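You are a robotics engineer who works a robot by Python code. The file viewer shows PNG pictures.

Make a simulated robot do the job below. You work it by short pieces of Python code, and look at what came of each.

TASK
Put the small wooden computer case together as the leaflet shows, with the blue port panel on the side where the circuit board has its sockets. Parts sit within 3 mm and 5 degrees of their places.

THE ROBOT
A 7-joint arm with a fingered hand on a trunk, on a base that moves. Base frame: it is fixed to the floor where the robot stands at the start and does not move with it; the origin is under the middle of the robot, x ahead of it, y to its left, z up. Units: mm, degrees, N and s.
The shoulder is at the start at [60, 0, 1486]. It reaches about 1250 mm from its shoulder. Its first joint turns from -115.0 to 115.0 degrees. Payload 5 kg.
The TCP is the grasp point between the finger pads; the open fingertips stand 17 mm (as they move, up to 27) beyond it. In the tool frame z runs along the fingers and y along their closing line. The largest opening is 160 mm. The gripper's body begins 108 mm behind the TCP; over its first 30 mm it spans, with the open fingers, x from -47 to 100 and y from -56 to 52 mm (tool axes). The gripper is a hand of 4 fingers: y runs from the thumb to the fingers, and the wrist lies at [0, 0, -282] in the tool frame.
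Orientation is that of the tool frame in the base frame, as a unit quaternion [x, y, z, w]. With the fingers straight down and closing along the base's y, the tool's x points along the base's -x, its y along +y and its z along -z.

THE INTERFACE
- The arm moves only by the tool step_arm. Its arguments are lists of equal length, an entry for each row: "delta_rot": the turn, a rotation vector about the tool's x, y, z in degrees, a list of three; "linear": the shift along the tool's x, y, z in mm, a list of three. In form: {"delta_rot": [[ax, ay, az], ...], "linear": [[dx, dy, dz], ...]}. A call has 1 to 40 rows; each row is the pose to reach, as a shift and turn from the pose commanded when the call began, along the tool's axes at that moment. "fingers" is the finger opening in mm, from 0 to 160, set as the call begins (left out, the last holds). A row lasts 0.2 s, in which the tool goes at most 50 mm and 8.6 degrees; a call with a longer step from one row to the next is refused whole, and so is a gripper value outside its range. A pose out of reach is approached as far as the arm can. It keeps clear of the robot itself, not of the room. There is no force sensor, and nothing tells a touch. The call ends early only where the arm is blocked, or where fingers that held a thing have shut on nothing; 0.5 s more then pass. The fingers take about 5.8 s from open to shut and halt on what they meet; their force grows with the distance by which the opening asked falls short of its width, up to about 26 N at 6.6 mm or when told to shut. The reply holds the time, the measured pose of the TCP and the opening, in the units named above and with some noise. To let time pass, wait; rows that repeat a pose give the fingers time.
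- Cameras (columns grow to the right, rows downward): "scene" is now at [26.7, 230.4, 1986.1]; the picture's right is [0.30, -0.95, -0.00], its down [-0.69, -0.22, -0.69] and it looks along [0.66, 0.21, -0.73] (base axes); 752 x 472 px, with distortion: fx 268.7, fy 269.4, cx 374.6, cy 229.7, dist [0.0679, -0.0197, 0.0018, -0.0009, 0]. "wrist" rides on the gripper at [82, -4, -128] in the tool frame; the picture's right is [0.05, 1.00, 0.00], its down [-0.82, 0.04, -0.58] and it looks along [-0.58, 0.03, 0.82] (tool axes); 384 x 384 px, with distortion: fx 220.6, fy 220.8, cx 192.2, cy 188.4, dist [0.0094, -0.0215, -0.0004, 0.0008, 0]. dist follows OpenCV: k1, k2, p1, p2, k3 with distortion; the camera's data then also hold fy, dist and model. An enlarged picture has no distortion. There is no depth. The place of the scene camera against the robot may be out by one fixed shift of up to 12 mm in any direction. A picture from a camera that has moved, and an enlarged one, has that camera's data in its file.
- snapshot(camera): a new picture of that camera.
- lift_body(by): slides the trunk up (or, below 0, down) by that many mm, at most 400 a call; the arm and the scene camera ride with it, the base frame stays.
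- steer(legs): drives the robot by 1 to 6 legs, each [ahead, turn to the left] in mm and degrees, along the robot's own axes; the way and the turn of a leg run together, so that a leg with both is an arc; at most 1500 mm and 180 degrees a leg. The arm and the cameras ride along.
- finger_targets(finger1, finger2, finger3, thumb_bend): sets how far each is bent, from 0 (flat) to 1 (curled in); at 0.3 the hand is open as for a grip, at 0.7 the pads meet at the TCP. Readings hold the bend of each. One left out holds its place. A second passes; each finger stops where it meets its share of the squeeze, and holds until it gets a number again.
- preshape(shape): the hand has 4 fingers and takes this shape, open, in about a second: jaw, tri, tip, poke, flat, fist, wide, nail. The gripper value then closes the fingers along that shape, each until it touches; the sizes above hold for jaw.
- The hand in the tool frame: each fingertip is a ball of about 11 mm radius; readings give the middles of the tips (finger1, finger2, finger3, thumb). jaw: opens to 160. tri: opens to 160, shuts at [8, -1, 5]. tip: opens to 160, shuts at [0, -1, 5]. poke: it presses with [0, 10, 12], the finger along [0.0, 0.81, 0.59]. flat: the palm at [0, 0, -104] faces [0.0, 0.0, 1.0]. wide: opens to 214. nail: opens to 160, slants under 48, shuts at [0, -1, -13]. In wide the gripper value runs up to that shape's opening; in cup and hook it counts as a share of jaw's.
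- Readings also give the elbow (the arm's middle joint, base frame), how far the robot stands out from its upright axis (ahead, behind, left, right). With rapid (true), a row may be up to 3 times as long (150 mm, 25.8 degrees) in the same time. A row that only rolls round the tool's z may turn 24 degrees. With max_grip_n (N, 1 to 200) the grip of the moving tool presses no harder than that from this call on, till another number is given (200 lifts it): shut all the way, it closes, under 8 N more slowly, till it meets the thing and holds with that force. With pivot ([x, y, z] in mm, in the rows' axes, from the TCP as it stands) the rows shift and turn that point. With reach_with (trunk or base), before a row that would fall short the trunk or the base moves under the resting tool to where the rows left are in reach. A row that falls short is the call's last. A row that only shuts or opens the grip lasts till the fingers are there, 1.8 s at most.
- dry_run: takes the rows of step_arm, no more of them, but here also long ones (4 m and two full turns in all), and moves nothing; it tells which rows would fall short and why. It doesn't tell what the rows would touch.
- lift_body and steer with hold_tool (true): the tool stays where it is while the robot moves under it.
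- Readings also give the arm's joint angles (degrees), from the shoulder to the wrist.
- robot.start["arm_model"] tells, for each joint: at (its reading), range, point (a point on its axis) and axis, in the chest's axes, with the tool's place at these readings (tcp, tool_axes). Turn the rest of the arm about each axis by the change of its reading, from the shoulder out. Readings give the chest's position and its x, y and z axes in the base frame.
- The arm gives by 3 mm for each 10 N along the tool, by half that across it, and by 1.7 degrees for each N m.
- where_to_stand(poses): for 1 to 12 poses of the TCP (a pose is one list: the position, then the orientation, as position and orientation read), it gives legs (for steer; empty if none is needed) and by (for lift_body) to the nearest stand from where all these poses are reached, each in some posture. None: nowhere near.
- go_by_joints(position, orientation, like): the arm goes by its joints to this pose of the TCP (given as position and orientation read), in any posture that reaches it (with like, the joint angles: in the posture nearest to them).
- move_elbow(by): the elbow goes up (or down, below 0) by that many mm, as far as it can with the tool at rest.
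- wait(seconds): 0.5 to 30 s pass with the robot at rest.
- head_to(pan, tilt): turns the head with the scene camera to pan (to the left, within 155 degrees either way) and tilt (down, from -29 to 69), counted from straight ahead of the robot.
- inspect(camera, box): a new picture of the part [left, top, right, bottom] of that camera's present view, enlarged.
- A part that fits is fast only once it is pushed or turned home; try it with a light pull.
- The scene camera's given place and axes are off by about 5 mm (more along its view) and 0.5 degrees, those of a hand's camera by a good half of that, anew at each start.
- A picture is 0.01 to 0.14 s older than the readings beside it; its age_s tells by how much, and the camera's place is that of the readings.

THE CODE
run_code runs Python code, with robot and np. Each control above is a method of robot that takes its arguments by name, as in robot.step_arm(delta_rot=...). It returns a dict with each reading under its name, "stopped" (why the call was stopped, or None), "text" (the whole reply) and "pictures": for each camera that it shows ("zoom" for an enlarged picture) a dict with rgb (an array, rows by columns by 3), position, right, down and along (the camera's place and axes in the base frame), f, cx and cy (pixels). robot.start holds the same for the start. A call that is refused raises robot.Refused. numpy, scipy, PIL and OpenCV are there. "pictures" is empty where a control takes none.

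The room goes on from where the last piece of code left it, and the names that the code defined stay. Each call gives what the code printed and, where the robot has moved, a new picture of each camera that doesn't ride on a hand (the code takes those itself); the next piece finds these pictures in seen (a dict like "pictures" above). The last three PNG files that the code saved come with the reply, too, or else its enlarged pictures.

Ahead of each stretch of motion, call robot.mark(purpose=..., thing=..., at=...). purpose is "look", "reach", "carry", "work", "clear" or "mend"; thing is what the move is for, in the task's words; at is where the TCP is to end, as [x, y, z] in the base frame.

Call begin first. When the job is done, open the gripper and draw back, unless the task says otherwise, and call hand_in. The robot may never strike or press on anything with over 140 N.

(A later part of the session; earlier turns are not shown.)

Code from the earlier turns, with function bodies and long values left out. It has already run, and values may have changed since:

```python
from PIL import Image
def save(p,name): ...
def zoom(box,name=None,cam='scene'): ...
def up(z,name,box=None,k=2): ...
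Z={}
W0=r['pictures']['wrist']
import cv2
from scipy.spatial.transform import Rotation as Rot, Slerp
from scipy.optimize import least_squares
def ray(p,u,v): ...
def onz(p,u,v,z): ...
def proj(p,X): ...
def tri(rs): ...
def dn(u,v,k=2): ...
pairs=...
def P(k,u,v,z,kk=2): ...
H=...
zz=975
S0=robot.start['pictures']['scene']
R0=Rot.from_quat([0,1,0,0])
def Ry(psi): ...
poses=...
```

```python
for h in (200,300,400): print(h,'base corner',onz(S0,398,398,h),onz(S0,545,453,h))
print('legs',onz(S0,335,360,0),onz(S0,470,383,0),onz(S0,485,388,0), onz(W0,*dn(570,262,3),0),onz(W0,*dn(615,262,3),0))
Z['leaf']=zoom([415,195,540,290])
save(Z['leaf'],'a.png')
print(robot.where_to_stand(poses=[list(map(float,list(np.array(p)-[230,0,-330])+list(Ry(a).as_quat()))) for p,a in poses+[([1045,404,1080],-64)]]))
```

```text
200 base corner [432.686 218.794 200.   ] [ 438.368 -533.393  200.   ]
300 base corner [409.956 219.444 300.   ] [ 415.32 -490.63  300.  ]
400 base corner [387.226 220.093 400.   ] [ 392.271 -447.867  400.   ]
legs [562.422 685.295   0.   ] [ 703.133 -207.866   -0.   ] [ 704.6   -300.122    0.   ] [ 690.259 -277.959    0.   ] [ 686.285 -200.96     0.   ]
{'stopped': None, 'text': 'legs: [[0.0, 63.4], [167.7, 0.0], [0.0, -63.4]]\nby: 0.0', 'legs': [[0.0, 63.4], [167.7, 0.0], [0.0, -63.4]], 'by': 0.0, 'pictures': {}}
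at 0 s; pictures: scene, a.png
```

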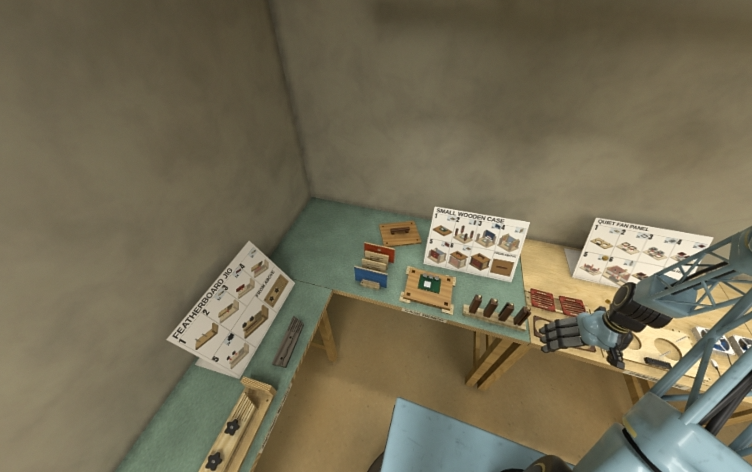

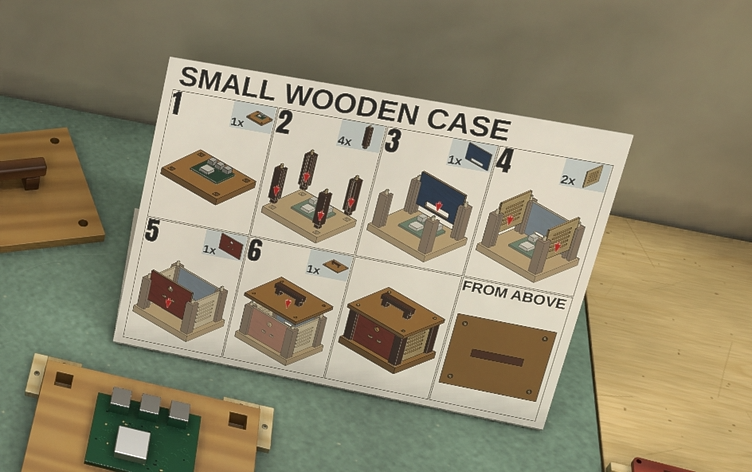

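```python
CP=np.array([541.8,-270.2,1100.4]);CR=R0
def rel(p,R,cp=None,cr=None):
    cp=CP if cp is None else cp; cr=CR if cr is None else cr
    return list(map(float,(cr.inv()*R).as_rotvec(degrees=True))),list(map(float,cr.inv().apply(np.array(p,float)-cp)))
for sh in ([230,0,-330],[200,0,-300]):
  for p,a in poses+[([1045,404,1080],-64)]:
    q=np.array(p)-sh
    w=robot.where_to_stand(poses=[list(map(float,list(q)+list(Ry(a).as_quat())))])
    rows=[rel((q+CP)/2,Ry(a/2)),rel(q,Ry(a))]
    d=robot.dry_run(delta_rot=[x[0] for x in rows],linear=[x[1] for x in rows])
    print(sh,p,a,w['legs'],w['by'],d['text'][:200].replace('\n',' | '))
```

```text
[230, 0, -330] [691, -182, 985] -89 [] 0.0 every row is in reach | fingertips at the last pose, as now bent (base frame): [[551.0, -151.0, 1309.0], [551.0, -181.0, 1309.0], [552.0, -211.0, 1309.0], [369.0, -184.0, 1312.0]]
[230, 0, -330] [687, -4, 985] -89 [] 0.0 every row is in reach | fingertips at the last pose, as now bent (base frame): [[547.0, 27.0, 1309.0], [547.0, -3.0, 1309.0], [548.0, -33.0, 1309.0], [365.0, -6.0, 1312.0]]
[230, 0, -330] [813, 109, 985] -179 [] 0.0 every row is in reach | fingertips at the last pose, as now bent (base frame): [[615.0, 19.0, 1309.0], [585.0, 19.0, 1309.0], [555.0, 18.0, 1309.0], [581.0, 201.0, 1312.0]]
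[230, 0, -330] [809, 277, 1150] -179 [] 0.0 every row is in reach | fingertips at the last pose, as now bent (base frame): [[611.0, 187.0, 1474.0], [581.0, 187.0, 1474.0], [551.0, 186.0, 1474.0], [577.0, 369.0, 1477.0]]
[230, 0, -330] [693, 459, 960] -89 [] 0.0 every row is in reach | fingertips at the last pose, as now bent (base frame): [[553.0, 490.0, 1284.0], [553.0, 460.0, 1284.0], [554.0, 430.0, 1284.0], [371.0, 457.0, 1287.0]]
[230, 0, -330] [844, 462, 1120] -89 [] 0.0 every row is in reach | fingertips at the last pose, as now bent (base frame): [[704.0, 493.0, 1444.0], [704.0, 463.0, 1444.0], [705.0, 433.0, 1444.0], [522.0, 460.0, 1447.0]]
[230, 0, -330] [1045, 404, 905] -64 [[0.0, 45.0], [106.1, 0.0], [0.0, -45.0]] 0.0 every row is in reach | fingertips at the last pose, as now bent (base frame): [[883.0, 470.0, 1229.0], [896.0, 443.0, 1229.0], [909.0, 416.0, 1229.0], [732.0, 363.0, 1232.0]]
[230, 0, -330] [746, 191, 1040] -89 [] 0.0 every row is in reach | fingertips at the last pose, as now bent (base frame): [[606.0, 222.0, 1364.0], [606.0, 192.0, 1364.0], [607.0, 162.0, 1364.0], [424.0, 189.0, 1367.0]]
[230, 0, -330] [746, 276, 980] 1 [] 0.0 every row is in reach | fingertips at the last pose, as now bent (base frame): [[484.0, 365.0, 1304.0], [514.0, 366.0, 1304.0], [544.0, 366.0, 1304.0], [518.0, 184.0, 1307.0]]
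[230, 0, -330] [746, 107, 980] -179 [] 0.0 every row is in reach | fingertips at the last pose, as now bent (base frame): [[548.0, 17.0, 1304.0], [518.0, 17.0, 1304.0], [488.0, 16.0, 1304.0], [514.0, 199.0, 1307.0]]
[230, 0, -330] [1045, 404, 1080] -64 [[150.0, 0.0]] 0.0 every row is in reach | fingertips at the last pose, as now bent (base frame): [[883.0, 470.0, 1404.0], [896.0, 443.0, 1404.0], [909.0, 416.0, 1404.0], [732.0, 363.0, 1407.0]]
[200, 0, -300] [691, -182, 985] -89 [] 0.0 every row is in reach | fingertips at the last pose, as now bent (base frame): [[581.0, -151.0, 1279.0], [581.0, -181.0, 1279.0], [582.0, -211.0, 1279.0], [399.0, -184.0, 1282.0]]
[200, 0, -300] [687, -4, 985] -89 [] 0.0 every row is in reach | fingertips at the last pose, as now bent (base frame): [[577.0, 27.0, 1279.0], [577.0, -3.0, 1279.0], [578.0, -33.0, 1279.0], [395.0, -6.0, 1282.0]]
[200, 0, -300] [813, 109, 985] -179 [] 0.0 every row is in reach | fingertips at the last pose, as now bent (base frame): [[645.0, 19.0, 1279.0], [615.0, 19.0, 1279.0], [585.0, 18.0, 1279.0], [611.0, 201.0, 1282.0]]
[200, 0, -300] [809, 277, 1150] -179 [] 0.0 every row is in reach | fingertips at the last pose, as now bent (base frame): [[641.0, 187.0, 1444.0], [611.0, 187.0, 1444.0], [581.0, 186.0, 1444.0], [607.0, 369.0, 1447.0]]
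[200, 0, -300] [693, 459, 960] -89 [] 0.0 every row is in reach | fingertips at the last pose, as now bent (base frame): [[583.0, 490.0, 1254.0], [583.0, 460.0, 1254.0], [584.0, 430.0, 1254.0], [401.0, 457.0, 1257.0]]
[200, 0, -300] [844, 462, 1120] -89 [] 0.0 every row is in reach | fingertips at the last pose, as now bent (base frame): [[734.0, 493.0, 1414.0], [734.0, 463.0, 1414.0], [735.0, 433.0, 1414.0], [552.0, 460.0, 1417.0]]
[200, 0, -300] [1045, 404, 905] -64 [[150.0, 0.0]] 0.0 every row is in reach | fingertips at the last pose, as now bent (base frame): [[913.0, 470.0, 1199.0], [926.0, 443.0, 1199.0], [939.0, 416.0, 1199.0], [762.0, 363.0, 1202.0]]
[200, 0, -300] [746, 191, 1040] -89 [] 0.0 every row is in reach | fingertips at the last pose, as now bent (base frame): [[636.0, 222.0, 1334.0], [636.0, 192.0, 1334.0], [637.0, 162.0, 1334.0], [454.0, 189.0, 1337.0]]
[200, 0, -300] [746, 276, 980] 1 [] 0.0 every row is in reach | fingertips at the last pose, as now bent (base frame): [[514.0, 365.0, 1274.0], [544.0, 366.0, 1274.0], [574.0, 366.0, 1274.0], [548.0, 184.0, 1277.0]]
[200, 0, -300] [746, 107, 980] -179 [] 0.0 every row is in reach | fingertips at the last pose, as now bent (base frame): [[578.0, 17.0, 1274.0], [548.0, 17.0, 1274.0], [518.0, 16.0, 1274.0], [544.0, 199.0, 1277.0]]
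[200, 0, -300] [1045, 404, 1080] -64 [[150.0, 0.0]] 0.0 every row is in reach | fingertips at the last pose, as now bent (base frame): [[913.0, 470.0, 1374.0], [926.0, 443.0, 1374.0], [939.0, 416.0, 1374.0], [762.0, 363.0, 1377.0]]
at 0 s; pictures: scene
```

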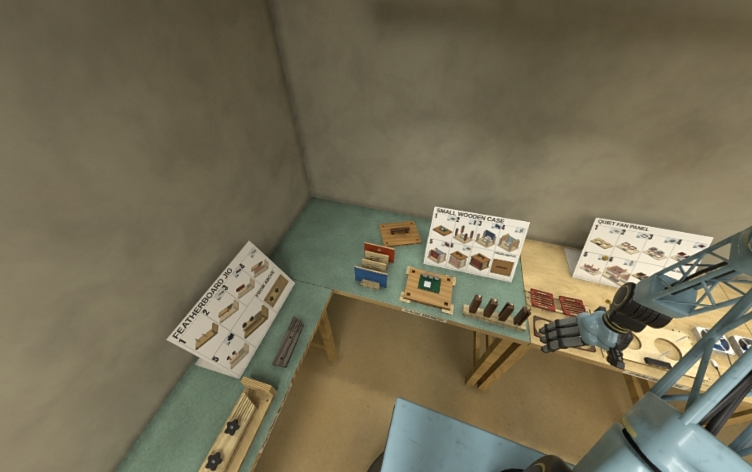

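```python
LOG=[]
def show(r):
    global LAST
    LAST=r
    print({k:r[k] for k in ('stopped','clock','position','orientation','gripper_width','fingertips','joint angles','chest position') if k in r})
robot.mark(purpose='reach',thing='corner posts on the case bench',at=[752,-270,1100])
r=robot.steer(legs=[[210,0]]);print(r['text'])
if not r['stopped']:
    r=robot.lift_body(by=-300,hold_tool=True);print(r['text']);LAST=r
W1=robot.snapshot(camera='wrist')['pictures']['wrist'];up(W1,'a.png',k=2)
```

```text
clock: 1.9
position: [749.6, -275.3, 1100.6]
orientation: [0.004, 1.0, 0.0, -0.001]
gripper_width: 159.9
shape: jaw
bend: [0.3, 0.3, 0.3, 0.3]
fingertips: [[30.4, 89.8, 8.0], [0.6, 89.8, 6.6], [-30.4, 90.4, 6.3], [-0.3, -91.5, 3.8]]
joint angles: [34.1, 44.5, 5.7, 119.1, -13.8, 17.0, -106.9]
elbow: [584.6, -214.1, 1808.0]
trunk travel left (down, up): [-840.0, 150.0]
robot x, y, heading: [208.8, -2.5, -0.5]
stands out: [604.0, 310.0, 350.0, 379.0]
chest position: [210.5, -1.7, 1486.6]
chest axes: [[1.0, -0.0071, -0.0007], [0.0071, 1.0, 0.0001], [0.0007, -0.0001, 1.0]]
head pan, tilt: [17.5, 46.5]
clock: 6.9
position: [748.9, -274.6, 1101.9]
orientation: [0.004, 1.0, 0.0, 0.0]
gripper_width: 159.9
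shape: jaw
bend: [0.3, 0.3, 0.3, 0.3]
fingertips: [[29.7, 89.3, 6.1], [-0.3, 89.3, 5.8], [-29.9, 89.9, 5.8], [-0.3, -91.5, 3.8]]
joint angles: [41.5, 16.2, 14.1, 115.4, -5.2, 48.9, -114.5]
elbow: [409.6, -112.8, 1656.6]
trunk travel left (down, up): [-540.0, 450.0]
robot x, y, heading: [208.3, -2.5, -0.5]
stands out: [608.0, 310.0, 350.0, 379.0]
chest position: [208.3, -1.1, 1186.4]
chest axes: [[1.0, -0.007, 0.0], [0.007, 1.0, 0.0], [0.0, 0.0, 1.0]]
head pan, tilt: [17.5, 46.5]
at 7 s; pictures: scene, a.png
```

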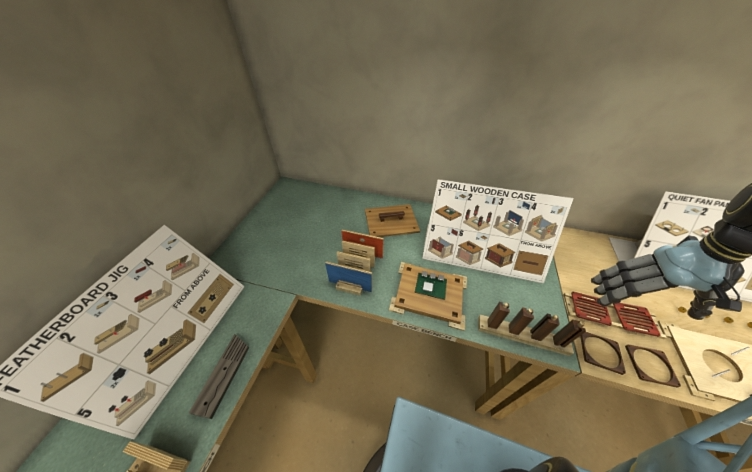

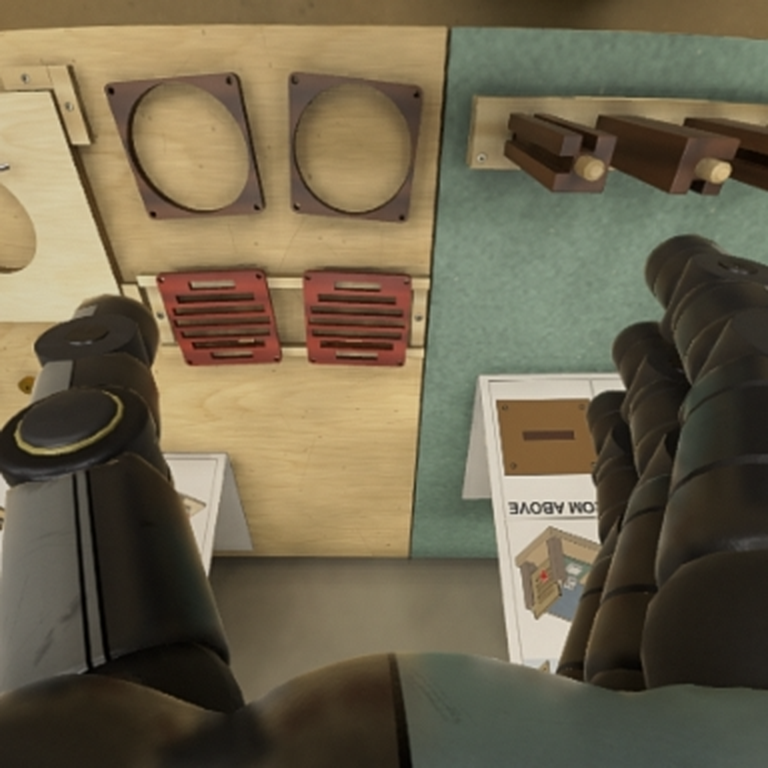

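```python
S1=seen['scene'];RD1=LAST
Z['base1']=zoom([386,256,476,334]);up(Z['base1'],'a.png')
Z['posts1']=zoom([474,294,594,360]);up(Z['posts1'],'b.png')
Z['pan1']=zoom([315,224,395,300])
Z['lid1']=zoom([352,196,432,242])
Z['leaf1']=zoom([415,172,580,290])
Z['w1']=zoom([228,10,378,130],cam='wrist');up(Z['w1'],'c.png',k=3)
Z['w1a']=zoom([228,30,318,110],cam='wrist')
Z['w1b']=zoom([292,35,378,110],cam='wrist')
print({a:b for a,b in Z['base1'].items() if a!='rgb'},{a:b for a,b in Z['w1'].items() if a!='rgb'})
```

```text
{'position': array([ 236.8,  229.6, 1686.5]), 'right': array([ 0.294, -0.956,  0.   ]), 'down': array([-0.694, -0.213, -0.688]), 'along': array([ 0.657,  0.202, -0.726]), 'f': 1646.7, 'cx': 33.4, 'cy': -158.9, 'age_s': 0.05} {'position': array([ 666.3, -279.1, 1228.7]), 'right': array([-0.044,  0.999,  0.   ]), 'down': array([0.816, 0.036, 0.577]), 'along': array([ 0.577,  0.025, -0.817]), 'f': 544.9, 'cx': -88.2, 'cy': 490.4, 'age_s': 0.023}
at 7 s; pictures: a.png, b.png, c.png
```

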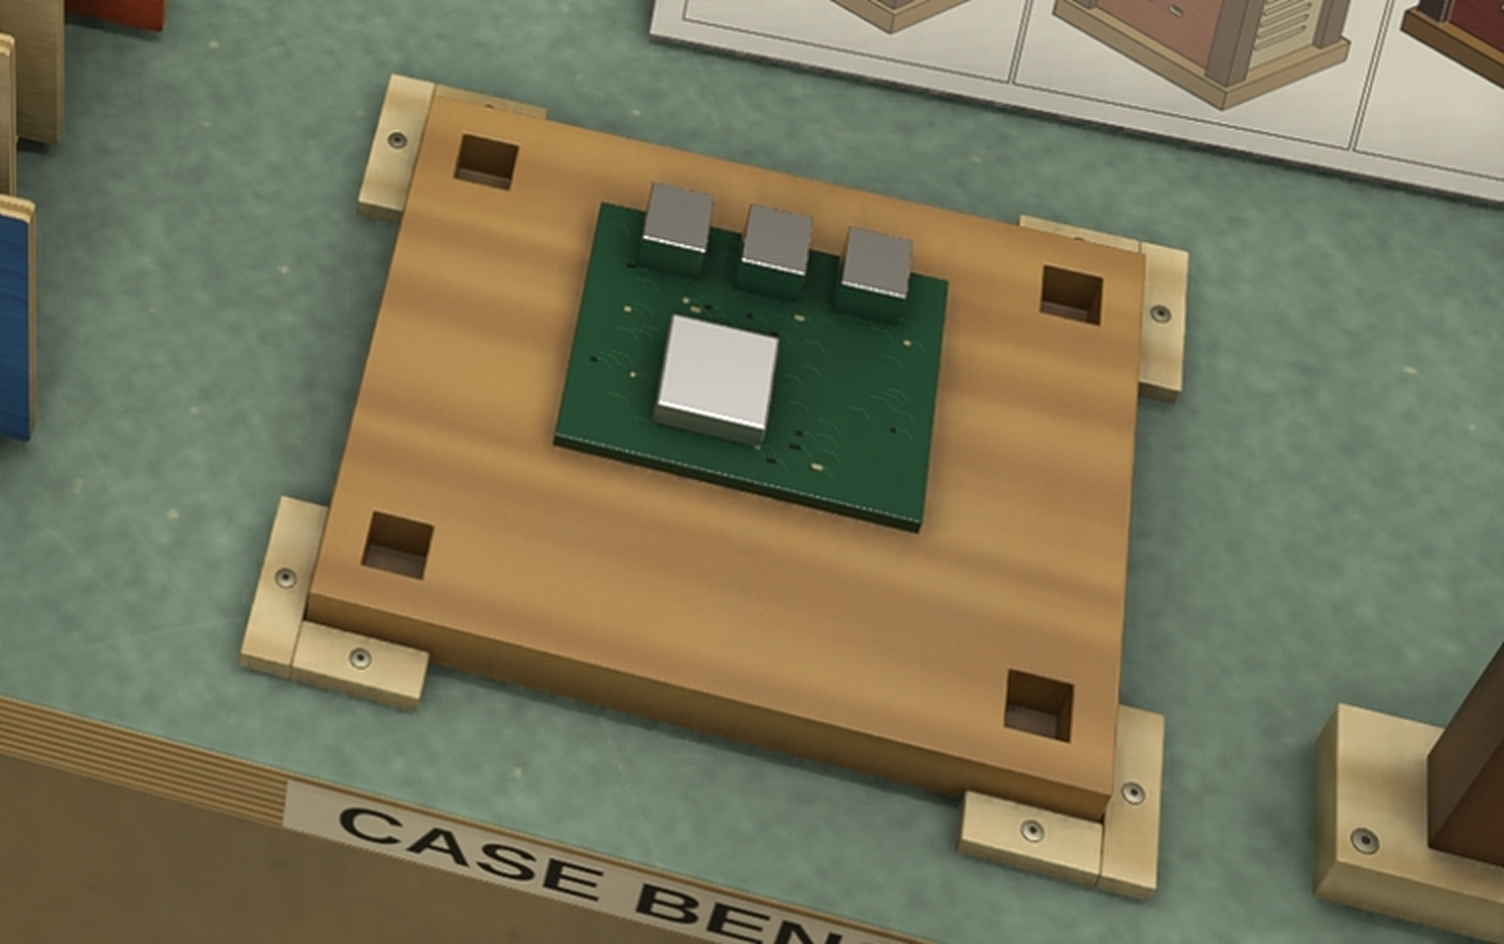

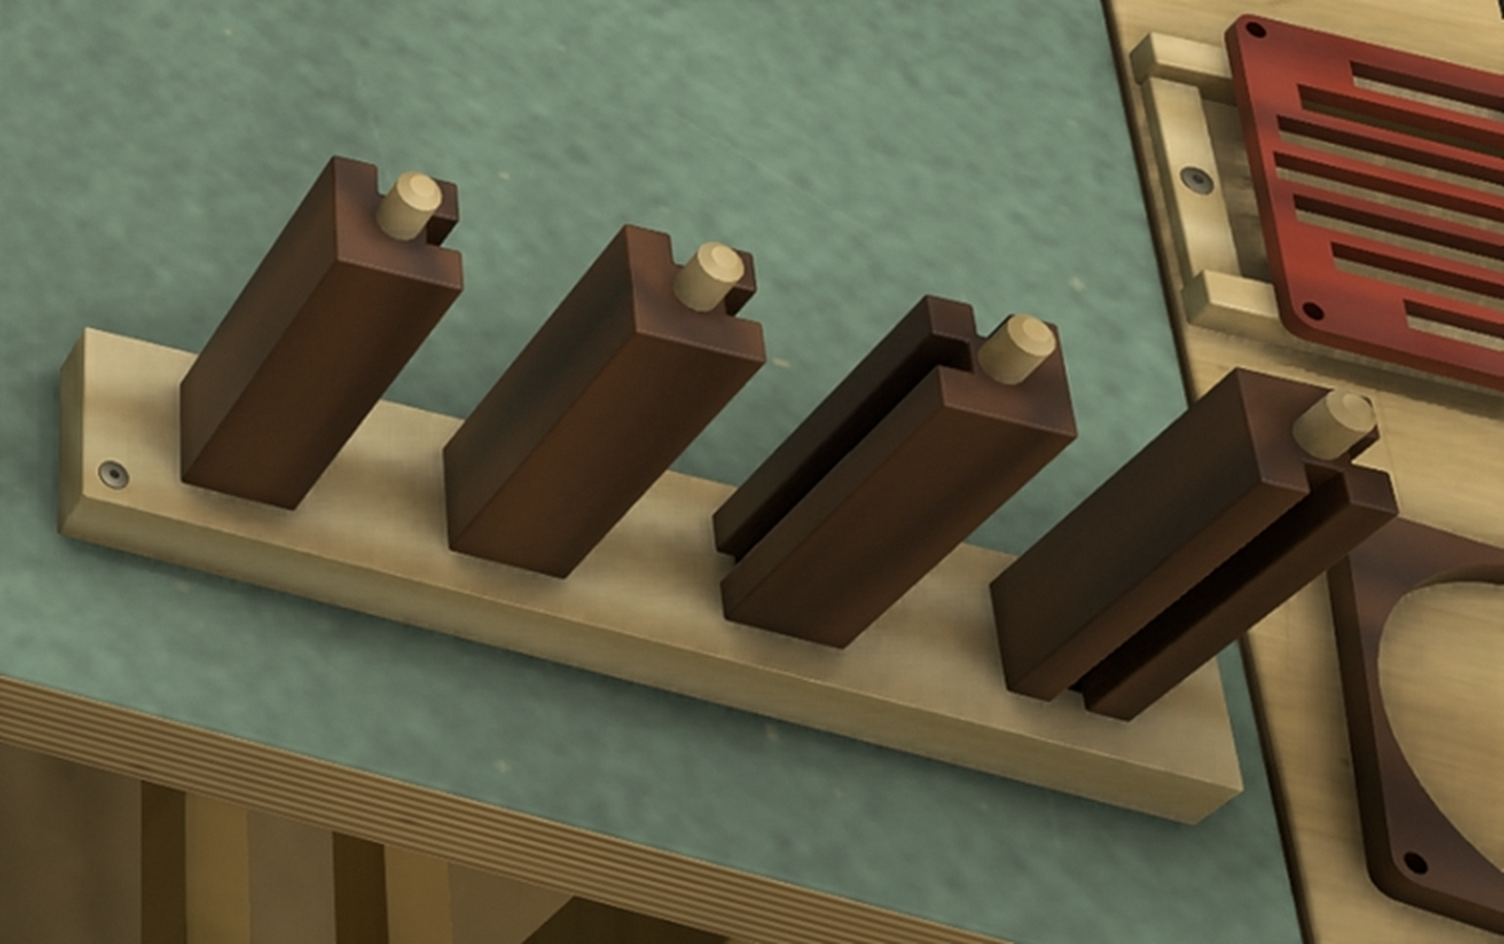

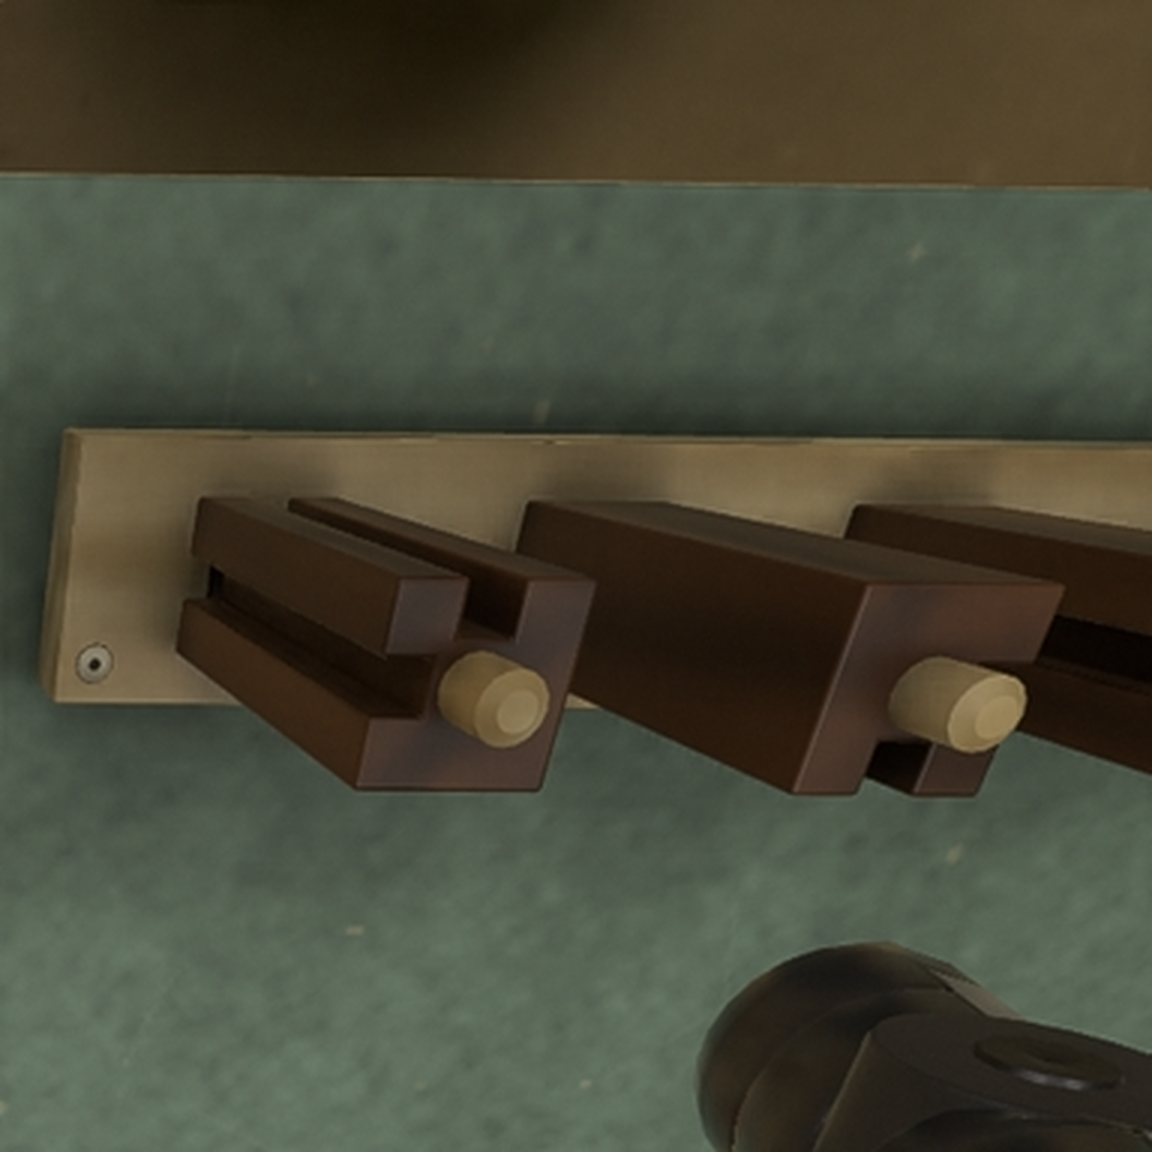

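```python
CP=np.array([749.2,-275.0,1101.2]);CR=Ry(-0.46)
def mpose(r): return np.array(r['position'],float),Rot.from_quat(r['orientation'])
def send(poses,**kw):
    global CP,CR,LAST
    rows=[rel(p,R) for p,R in poses]
    r=robot.step_arm(delta_rot=[x[0] for x in rows],linear=[x[1] for x in rows],**kw)
    CP,CR=np.array(poses[-1][0],float),poses[-1][1]
    LAST=r;mp,mr=mpose(r)
    LOG.append(dict(cp=CP.copy(),cr=CR,mp=mp,mr=mr,r={k:v for k,v in r.items() if k!='pictures'}))
    print('t',r['clock'],'stop',r['stopped'],'cmd',CP,'meas-cmd',mp-CP,'rot',(mr*CR.inv()).as_rotvec(degrees=True),'w',r['gripper_width'],'\n   tips',r['fingertips'],'q',r['joint angles'],'chest',r['chest position'])
    if r['stopped']: print(r['text'])
    return r
def path(wps,R=None,v=40,w=7.5,n=None,rad=30,rr=(0,1),p0=None,r0=None):
    # rounded polyline from the commanded pose, eased in and out; the turn runs over share rr of the way
    p0=CP if p0 is None else p0; r0=CR if r0 is None else r0
    R=r0 if R is None else R
    pts=[np.array(p0,float)]+[np.array(a,float) for a in wps]
    D=[pts[0]]
    for i in range(1,len(pts)-1):
        a,b,c=pts[i-1],pts[i],pts[i+1]
        la,lc=np.linalg.norm(b-a),np.linalg.norm(c-b)
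        ra=min(rad,la*.5);rc=min(rad,lc*.5)
        s=b+(a-b)/la*ra;e=b+(c-b)/lc*rc
        for t in np.linspace(0,1,15): D.append((1-t)**2*s+2*t*(1-t)*b+t*t*e)
    D.append(pts[-1]);D=np.array(D)
    s=np.r_[0,np.cumsum(np.linalg.norm(np.diff(D,axis=0),axis=1))];L=max(s[-1],1e-9)
    u=np.linspace(0,1,600);Q=np.c_[[np.interp(u*L,s,D[:,k]) for k in range(3)]].T
    rv=(R*r0.inv()).as_rotvec(degrees=True)
    g=np.clip((u-rr[0])/(rr[1]-rr[0]),0,1);g=.5*g+.5*g*g*(3-2*g)
    c=np.r_[0,np.cumsum(np.maximum(np.diff(u)*L/v,np.diff(g)*np.linalg.norm(rv)/w)+1e-12)]
    N=max(int(np.ceil(c[-1]+1.5)),n or 0,2)
    k=np.arange(N);sp=np.minimum(1,np.minimum((k+1)/2.2,(N-k)/2.6));f=np.cumsum(sp)/sp.sum()
    uu=np.interp(f*c[-1],c,u)
    return [(np.array([np.interp(x,u,Q[:,k]) for k in range(3)]),Rot.from_rotvec(rv*np.interp(x,u,g),degrees=True)*r0) for x in uu]
robot.mark(purpose='reach',thing='first corner post',at=[691,-182,984])
ps=path([[700,-195,1085],[691,-182,1052]],Ry(-88.7),n=18);print(len(ps))
r=send(ps,fingers=48)
print(r['pictures'].keys())
W2=robot.snapshot(camera='wrist')['pictures']['wrist'];up(W2,'a.png',k=3);RD2=r
Z['h2']=zoom([520,230,680,360]);up(Z['h2'],'b.png')
```

```text
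18
t 10.9 stop None cmd [ 691. -182. 1052.] meas-cmd [-1.4  0.8 -0.1] rot [-0.08  -0.082  0.077] w 48.3 
   tips [[29.7, 35.0, 7.5], [-0.4, 35.5, 7.0], [-30.2, 34.6, 7.1], [-0.2, -36.8, 3.0]] q [25.5, 11.0, 2.9, 130.6, -0.8, 38.4, -23.8] chest [208.4, -1.1, 1186.5]
dict_keys([])
at 11 s; pictures: scene, a.png, b.png
```

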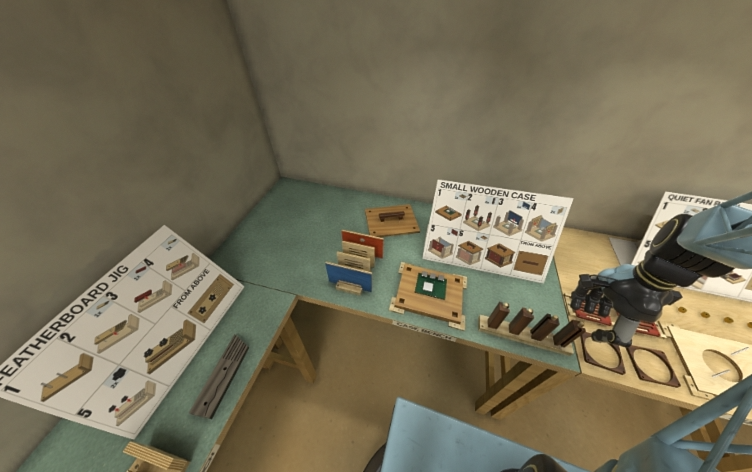

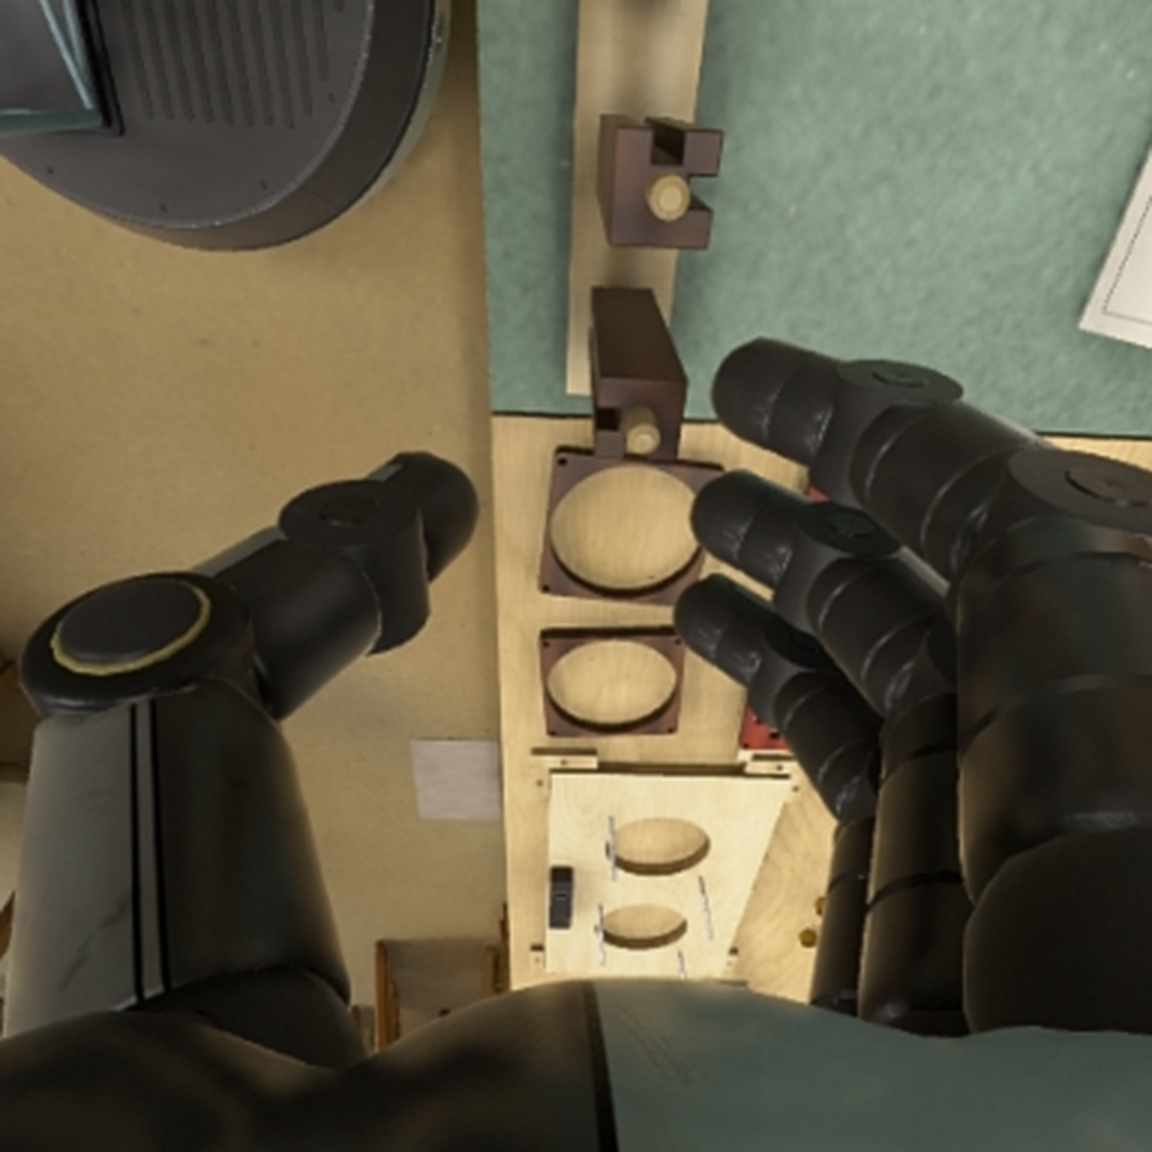

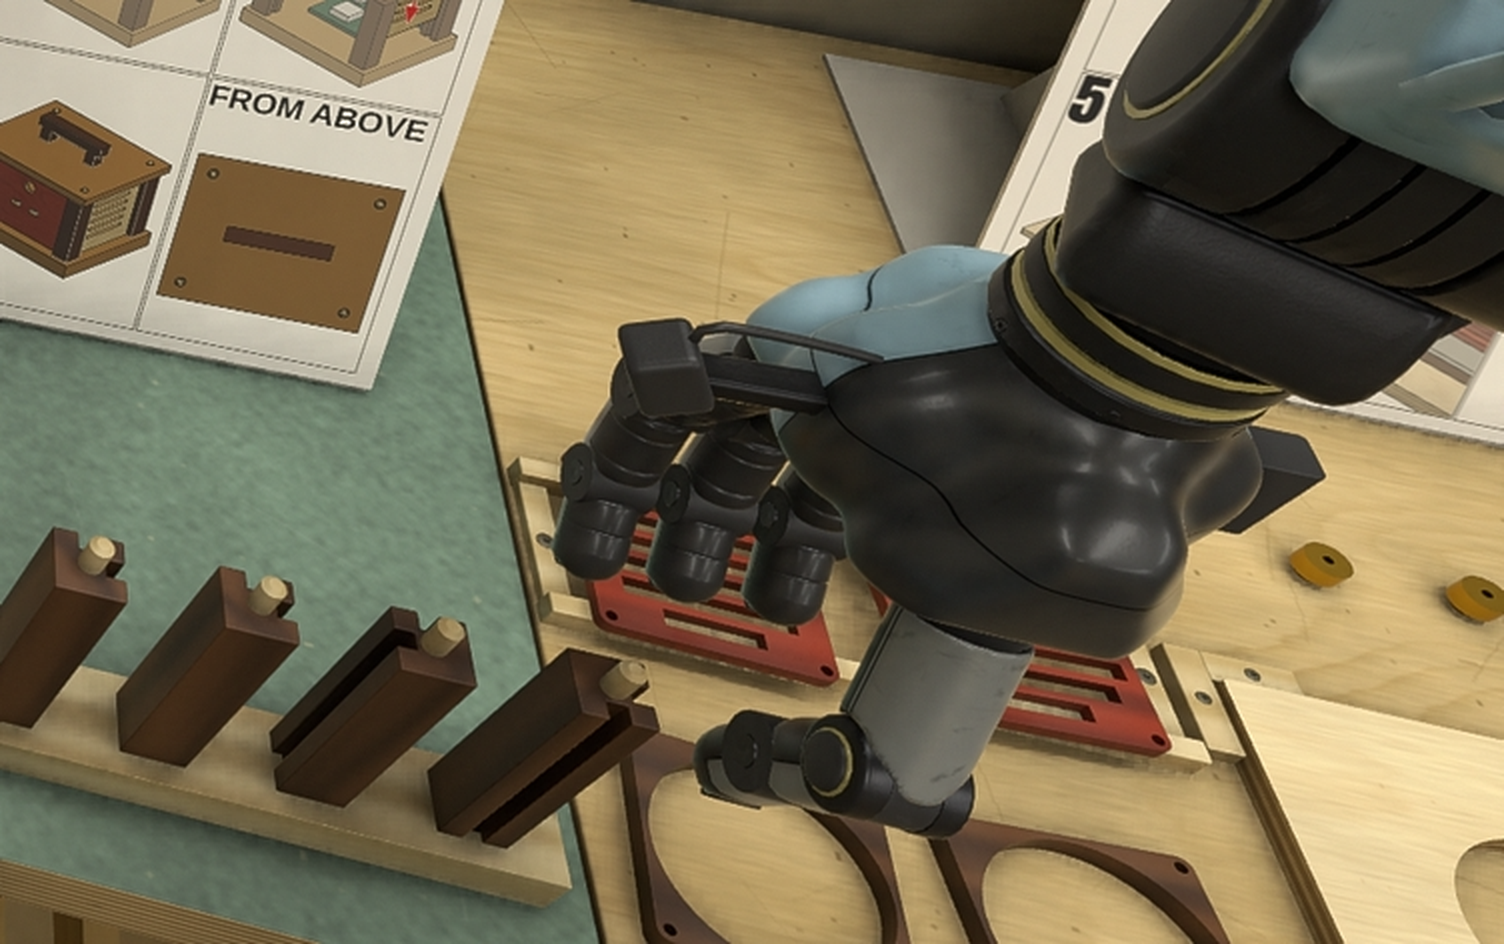

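```python
Z['w2']=zoom([150,28,285,163],cam='wrist');up(Z['w2'],'a.png',k=3)
Z['w2a']=zoom([180,90,248,158],cam='wrist');Z['w2b']=zoom([185,28,253,96],cam='wrist')
print({a:b for a,b in Z['w2'].items() if a!='rgb'},{a:b for a,b in Z['h2'].items() if a!='rgb'})
for rd,p in ((robot.start,W0),(RD1,W1),(RD2,W2)):
    mp,mr=mpose(rd);print(mr.inv().apply(p['position']-mp),mr.inv().apply(p['along'])*100,mr.inv().apply(p['right'])*100)
```

```text
{'position': array([ 684.5,  -99.3, 1179.2]), 'right': array([0.997, 0.076, 0.   ]), 'down': array([ 0.062, -0.814,  0.578]), 'along': array([ 0.044, -0.576, -0.816]), 'f': 625.8, 'cx': 120.1, 'cy': 455.7, 'age_s': 0.046} {'position': array([ 236.9,  229.7, 1686.6]), 'right': array([ 0.294, -0.956,  0.   ]), 'down': array([-0.694, -0.213, -0.688]), 'along': array([ 0.658,  0.202, -0.726]), 'f': 1003.6, 'cx': -431.5, 'cy': 0.8, 'age_s': 0.04}
[  82.6     -5.655 -127.489] [-57.67    3.063  81.644] [ 5.2  99.87 -0.07]
[  82.561   -5.161 -126.8  ] [-57.638   3.001  81.66 ] [ 5.199 99.862  0.   ]
[  81.817   -2.953 -127.421] [-57.562   2.891  81.717] [ 5.162 99.873  0.102]
at 11 s; pictures: a.png
```

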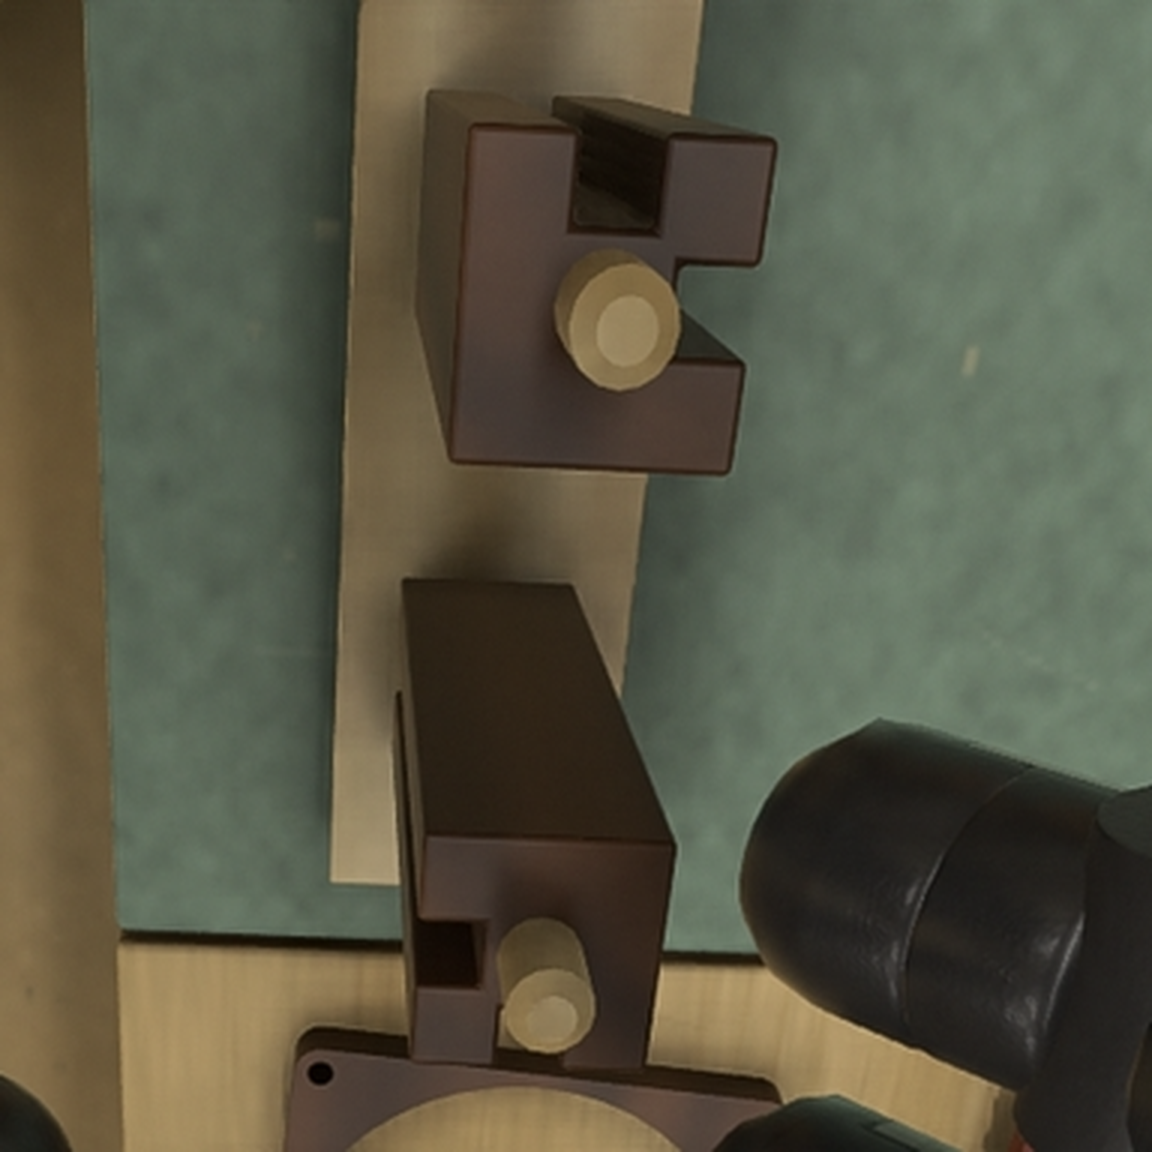

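```python
def camR(p):
    M=np.c_[p['right'],p['down'],p['along']];U,_,Vt=np.linalg.svd(M);return U@Vt
def iswrist(p): return p['rgb'].shape[1]==384
CAL={'w':np.zeros(6),'s':np.zeros(6)}
def cor(p,cal=None,e=None):
    cal=CAL if cal is None else cal
    c=cal['w'] if iswrist(p) else cal['s']
    if e is not None: c=c+e
    M=camR(p);q=dict(p)
    q['position']=np.array(p['position'])+M@c[:3]
    M=M@Rot.from_rotvec(c[3:],degrees=True).as_matrix()
    q['right'],q['down'],q['along']=M.T
    return q
OB={'posts':(2,{'rkNRt':(1285,802),'4tNL':(1254,462),'4tNR':(1386,493),'4tFL':(1242,353),'4tFR':(1376,385),'4bNL':(1051,703),'4bNR':(1174,734),'4bFL':(1043,598),'3tNL':(938,387),'3tNR':(1070,417),'3tFR':(1062,308),'3tFL':(932,278),'3bNL':(760,629),'3bNR':(881,660),'4p':(1342,388),'3p':(1026,311)}),
'w0':(3,{'rkNRt':(208,339),'rkFRt':(188,552),'4tNL':(654,869),'4tNR':(459,868),'4tFL':(622,1003),'4tFR':(432,1001),'4bNL':(495,392),'4bNR':(340,391),'3tNL':(1114,874),'3tNR':(924,872),'3tFR':(877,1006),'3bNL':(860,397),'3bNR':(705,395),'4p':(564,1026),'3p':(1035,1031),'scr':(231,522)}),
'posts1':(2,{'rkNRt':(1242,790),'4tNL':(1262,482),'4tNR':(1397,513),'4tFL':(1237,368),'4bNL':(1008,690),'4bNR':(1130,721),'4bFL':(990,586),'3tNL':(944,405),'3tNR':(1077,435),'3tFL':(926,295),'3bNL':(724,617),'3bNR':(843,647),'4p':(1355,410),'3p':(1034,333)}),
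'w1':(3,{'rkNRt':(81,432),'rkFRt':(56,702),'4tNL':(596,580),'4tNR':(400,578),'4tFL':(542,791),'4tFR':(357,790),'4bNR':(201,497),'3tNL':(1064,585),'3tNR':(866,584),'3tFR':(793,795),'3tFL':(977,797),'3bNR':(529,502),'4p':(516,710),'3p':(997,715),'scr':(94,663)}),
'w2':(3,{'rkNRt':(331,882),'4tNL':(426,837),'4tFL':(676,844),'4tNR':(412,1060),'4tFR':(645,1067),'4bNL':(402,579),'4bFL':(573,585),'3tNL':(469,124),'3tFL':(778,137),'3tFR':(730,475),'3tNR':(449,463),'3bNL':(427,90),'4p':(553,1019),'3p':(627,330)})}
def ba_points(OB,pri=0.3):
    names=sorted({n for k in OB for n in OB[k][1]});vs=list(OB)
    X0=np.array([tri([ray(Z[k],*dn(*OB[k][1][n],OB[k][0])) for k in OB if n in OB[k][1]])[0] for n in names])
    def res(x):
        cal={'w':x[:6],'s':x[6:12]};E=x[12:12+6*len(vs)].reshape(-1,6);X=x[12+6*len(vs):].reshape(-1,3)
        out=[x[:3]/2.5,x[3:6]/.3,x[6:9]/8,x[9:12]/.5,(E/(pri*np.array([1,1,1,.1,.1,.1]))).ravel()]
        for i,k in enumerate(vs):
            kk,d=OB[k];q=cor(Z[k],cal,E[i])
            out.append(((proj(q,[X[names.index(n)] for n in d])-np.array([dn(*d[n],kk) for n in d]))/0.5).ravel())
        return np.concatenate(out)
    s=least_squares(res,np.r_[np.zeros(12+6*len(vs)),X0.ravel()])
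    print('rms',np.sqrt(np.mean(s.fun**2)),'w',s.x[:6],'s',s.x[6:12]);print(s.x[12:12+6*len(vs)].reshape(-1,6))
    return s.x,dict(zip(names,s.x[12+6*len(vs):].reshape(-1,3)))
x,PT=ba_points(OB);
for k,v in PT.items():print(k,v)
x2,PT2=ba_points(OB,2);print(PT2['4p'],PT2['3p'])
```

```text
rms 0.7404772151617359 w [-2.539  2.936  2.245 -0.307  0.055  0.281] s [-6.216 -3.56   1.371  0.117  0.01  -0.568]
[[ 0.033  0.024 -0.023  0.007  0.013  0.008]
 [ 0.035  0.066 -0.051  0.     0.008  0.003]
 [-0.042 -0.029  0.025 -0.006 -0.013 -0.01 ]
 [-0.029 -0.05   0.096 -0.001 -0.002 -0.009]
 [-0.042  0.027 -0.013 -0.002 -0.005  0.009]]
3bNL [ 692.458 -109.315  883.33 ]
3bNR [ 693.455 -134.701  883.14 ]
3p [ 705.597 -121.47  1007.543]
3tFL [ 718.06  -108.294  992.465]
3tFR [ 718.809 -133.875  992.678]
3tNL [ 692.472 -109.293  992.269]
3tNR [ 693.37  -134.743  992.626]
4bFL [ 719.823 -169.06   882.257]
4bNL [ 694.2   -169.566  883.549]
4bNR [ 695.087 -194.863  883.596]
4p [ 707.485 -181.749 1007.432]
4tFL [ 719.642 -168.53   992.821]
4tFR [ 720.585 -193.956  992.516]
4tNL [ 694.354 -169.644  992.628]
4tNR [ 695.264 -194.689  992.669]
rkFRt [ 730.557 -215.765  882.573]
rkNRt [ 686.71  -217.419  882.37 ]
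scr [ 723.354 -209.417  883.058]
rms 0.7113312195207401 w [-2.015  2.085  1.924 -0.152  0.064  0.255] s [-5.588 -3.667 -1.706  0.091 -0.131 -0.488]
[[-0.432  0.047  0.05   0.056  0.068  0.019]
 [-0.204  0.991  0.224  0.032  0.089  0.026]
 [ 0.083 -0.277 -0.156 -0.042 -0.089 -0.097]
 [ 0.305 -0.037  0.808 -0.059  0.017  0.008]
 [-1.39   0.38   0.199 -0.041 -0.077  0.08 ]]
[ 706.467 -181.061 1007.   ] [ 704.639 -120.777 1007.048]
at 11 s; pictures: none, as the robot has not moved
```

```python
CAL={'w':x[:6].copy(),'s':x[6:12].copy()}
TC_p=np.array([82.0,-3.5,-127.7]);TC_R=R0.inv()*Rot.from_matrix(camR(W0))
def toolpose(p):
    R=Rot.from_matrix(camR(p))*TC_R.inv();return np.array(p['position'])-R.apply(TC_p),R
def overlay(p,name,segs=(),circ=(),pts=(),k=3,q=None):
    q=cor(p) if q is None else q
    im=np.array(Image.fromarray(p['rgb'].astype(np.uint8)).resize((p['rgb'].shape[1]*k,p['rgb'].shape[0]*k),Image.LANCZOS))
    f=lambda u:tuple(int(round(((a+.5)*k-.5)*16)) for a in np.clip(u,-5000,5000))
    for a,b in segs:
        u=proj(q,[a,b]);cv2.line(im,f(u[0]),f(u[1]),(0,255,255),1,cv2.LINE_AA,4)
    for c,rad in circ:
        d=c-q['position'];d/=np.linalg.norm(d);e1=np.cross(d,[0,0,1.]);e1/=np.linalg.norm(e1);e2=np.cross(d,e1)
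        t=np.linspace(0,2*np.pi,40);u=proj(q,c+rad*(np.outer(np.cos(t),e1)+np.outer(np.sin(t),e2)))
        for i in range(39): cv2.line(im,f(u[i]),f(u[i+1]),(255,0,0),1,cv2.LINE_AA,4)
    if len(pts):
        for u in proj(q,pts): cv2.circle(im,f(u),20,(255,0,255),-1,cv2.LINE_AA,4)
    if name: Image.fromarray(im).save(name)
    return im
tp,tR=toolpose(W2);print(tp,(tR*CR.inv()).as_rotvec(degrees=True))
Z['w2f']=zoom([120,100,270,230],cam='wrist')
circ=[(tp+tR.apply(t),11) for t in RD2['fingertips'][:3]]+[(tp+tR.apply(RD2['fingertips'][3]),13)]
overlay(Z['w2f'],'a.png',circ=circ);
Z['h2f']=zoom([566,290,636,350]);overlay(Z['h2f'],'b.png',circ=circ,k=2);
```

```text
[ 690.14  -181.203 1051.515] [-0.004 -0.09   0.056]
at 11 s; pictures: a.png, b.png
```

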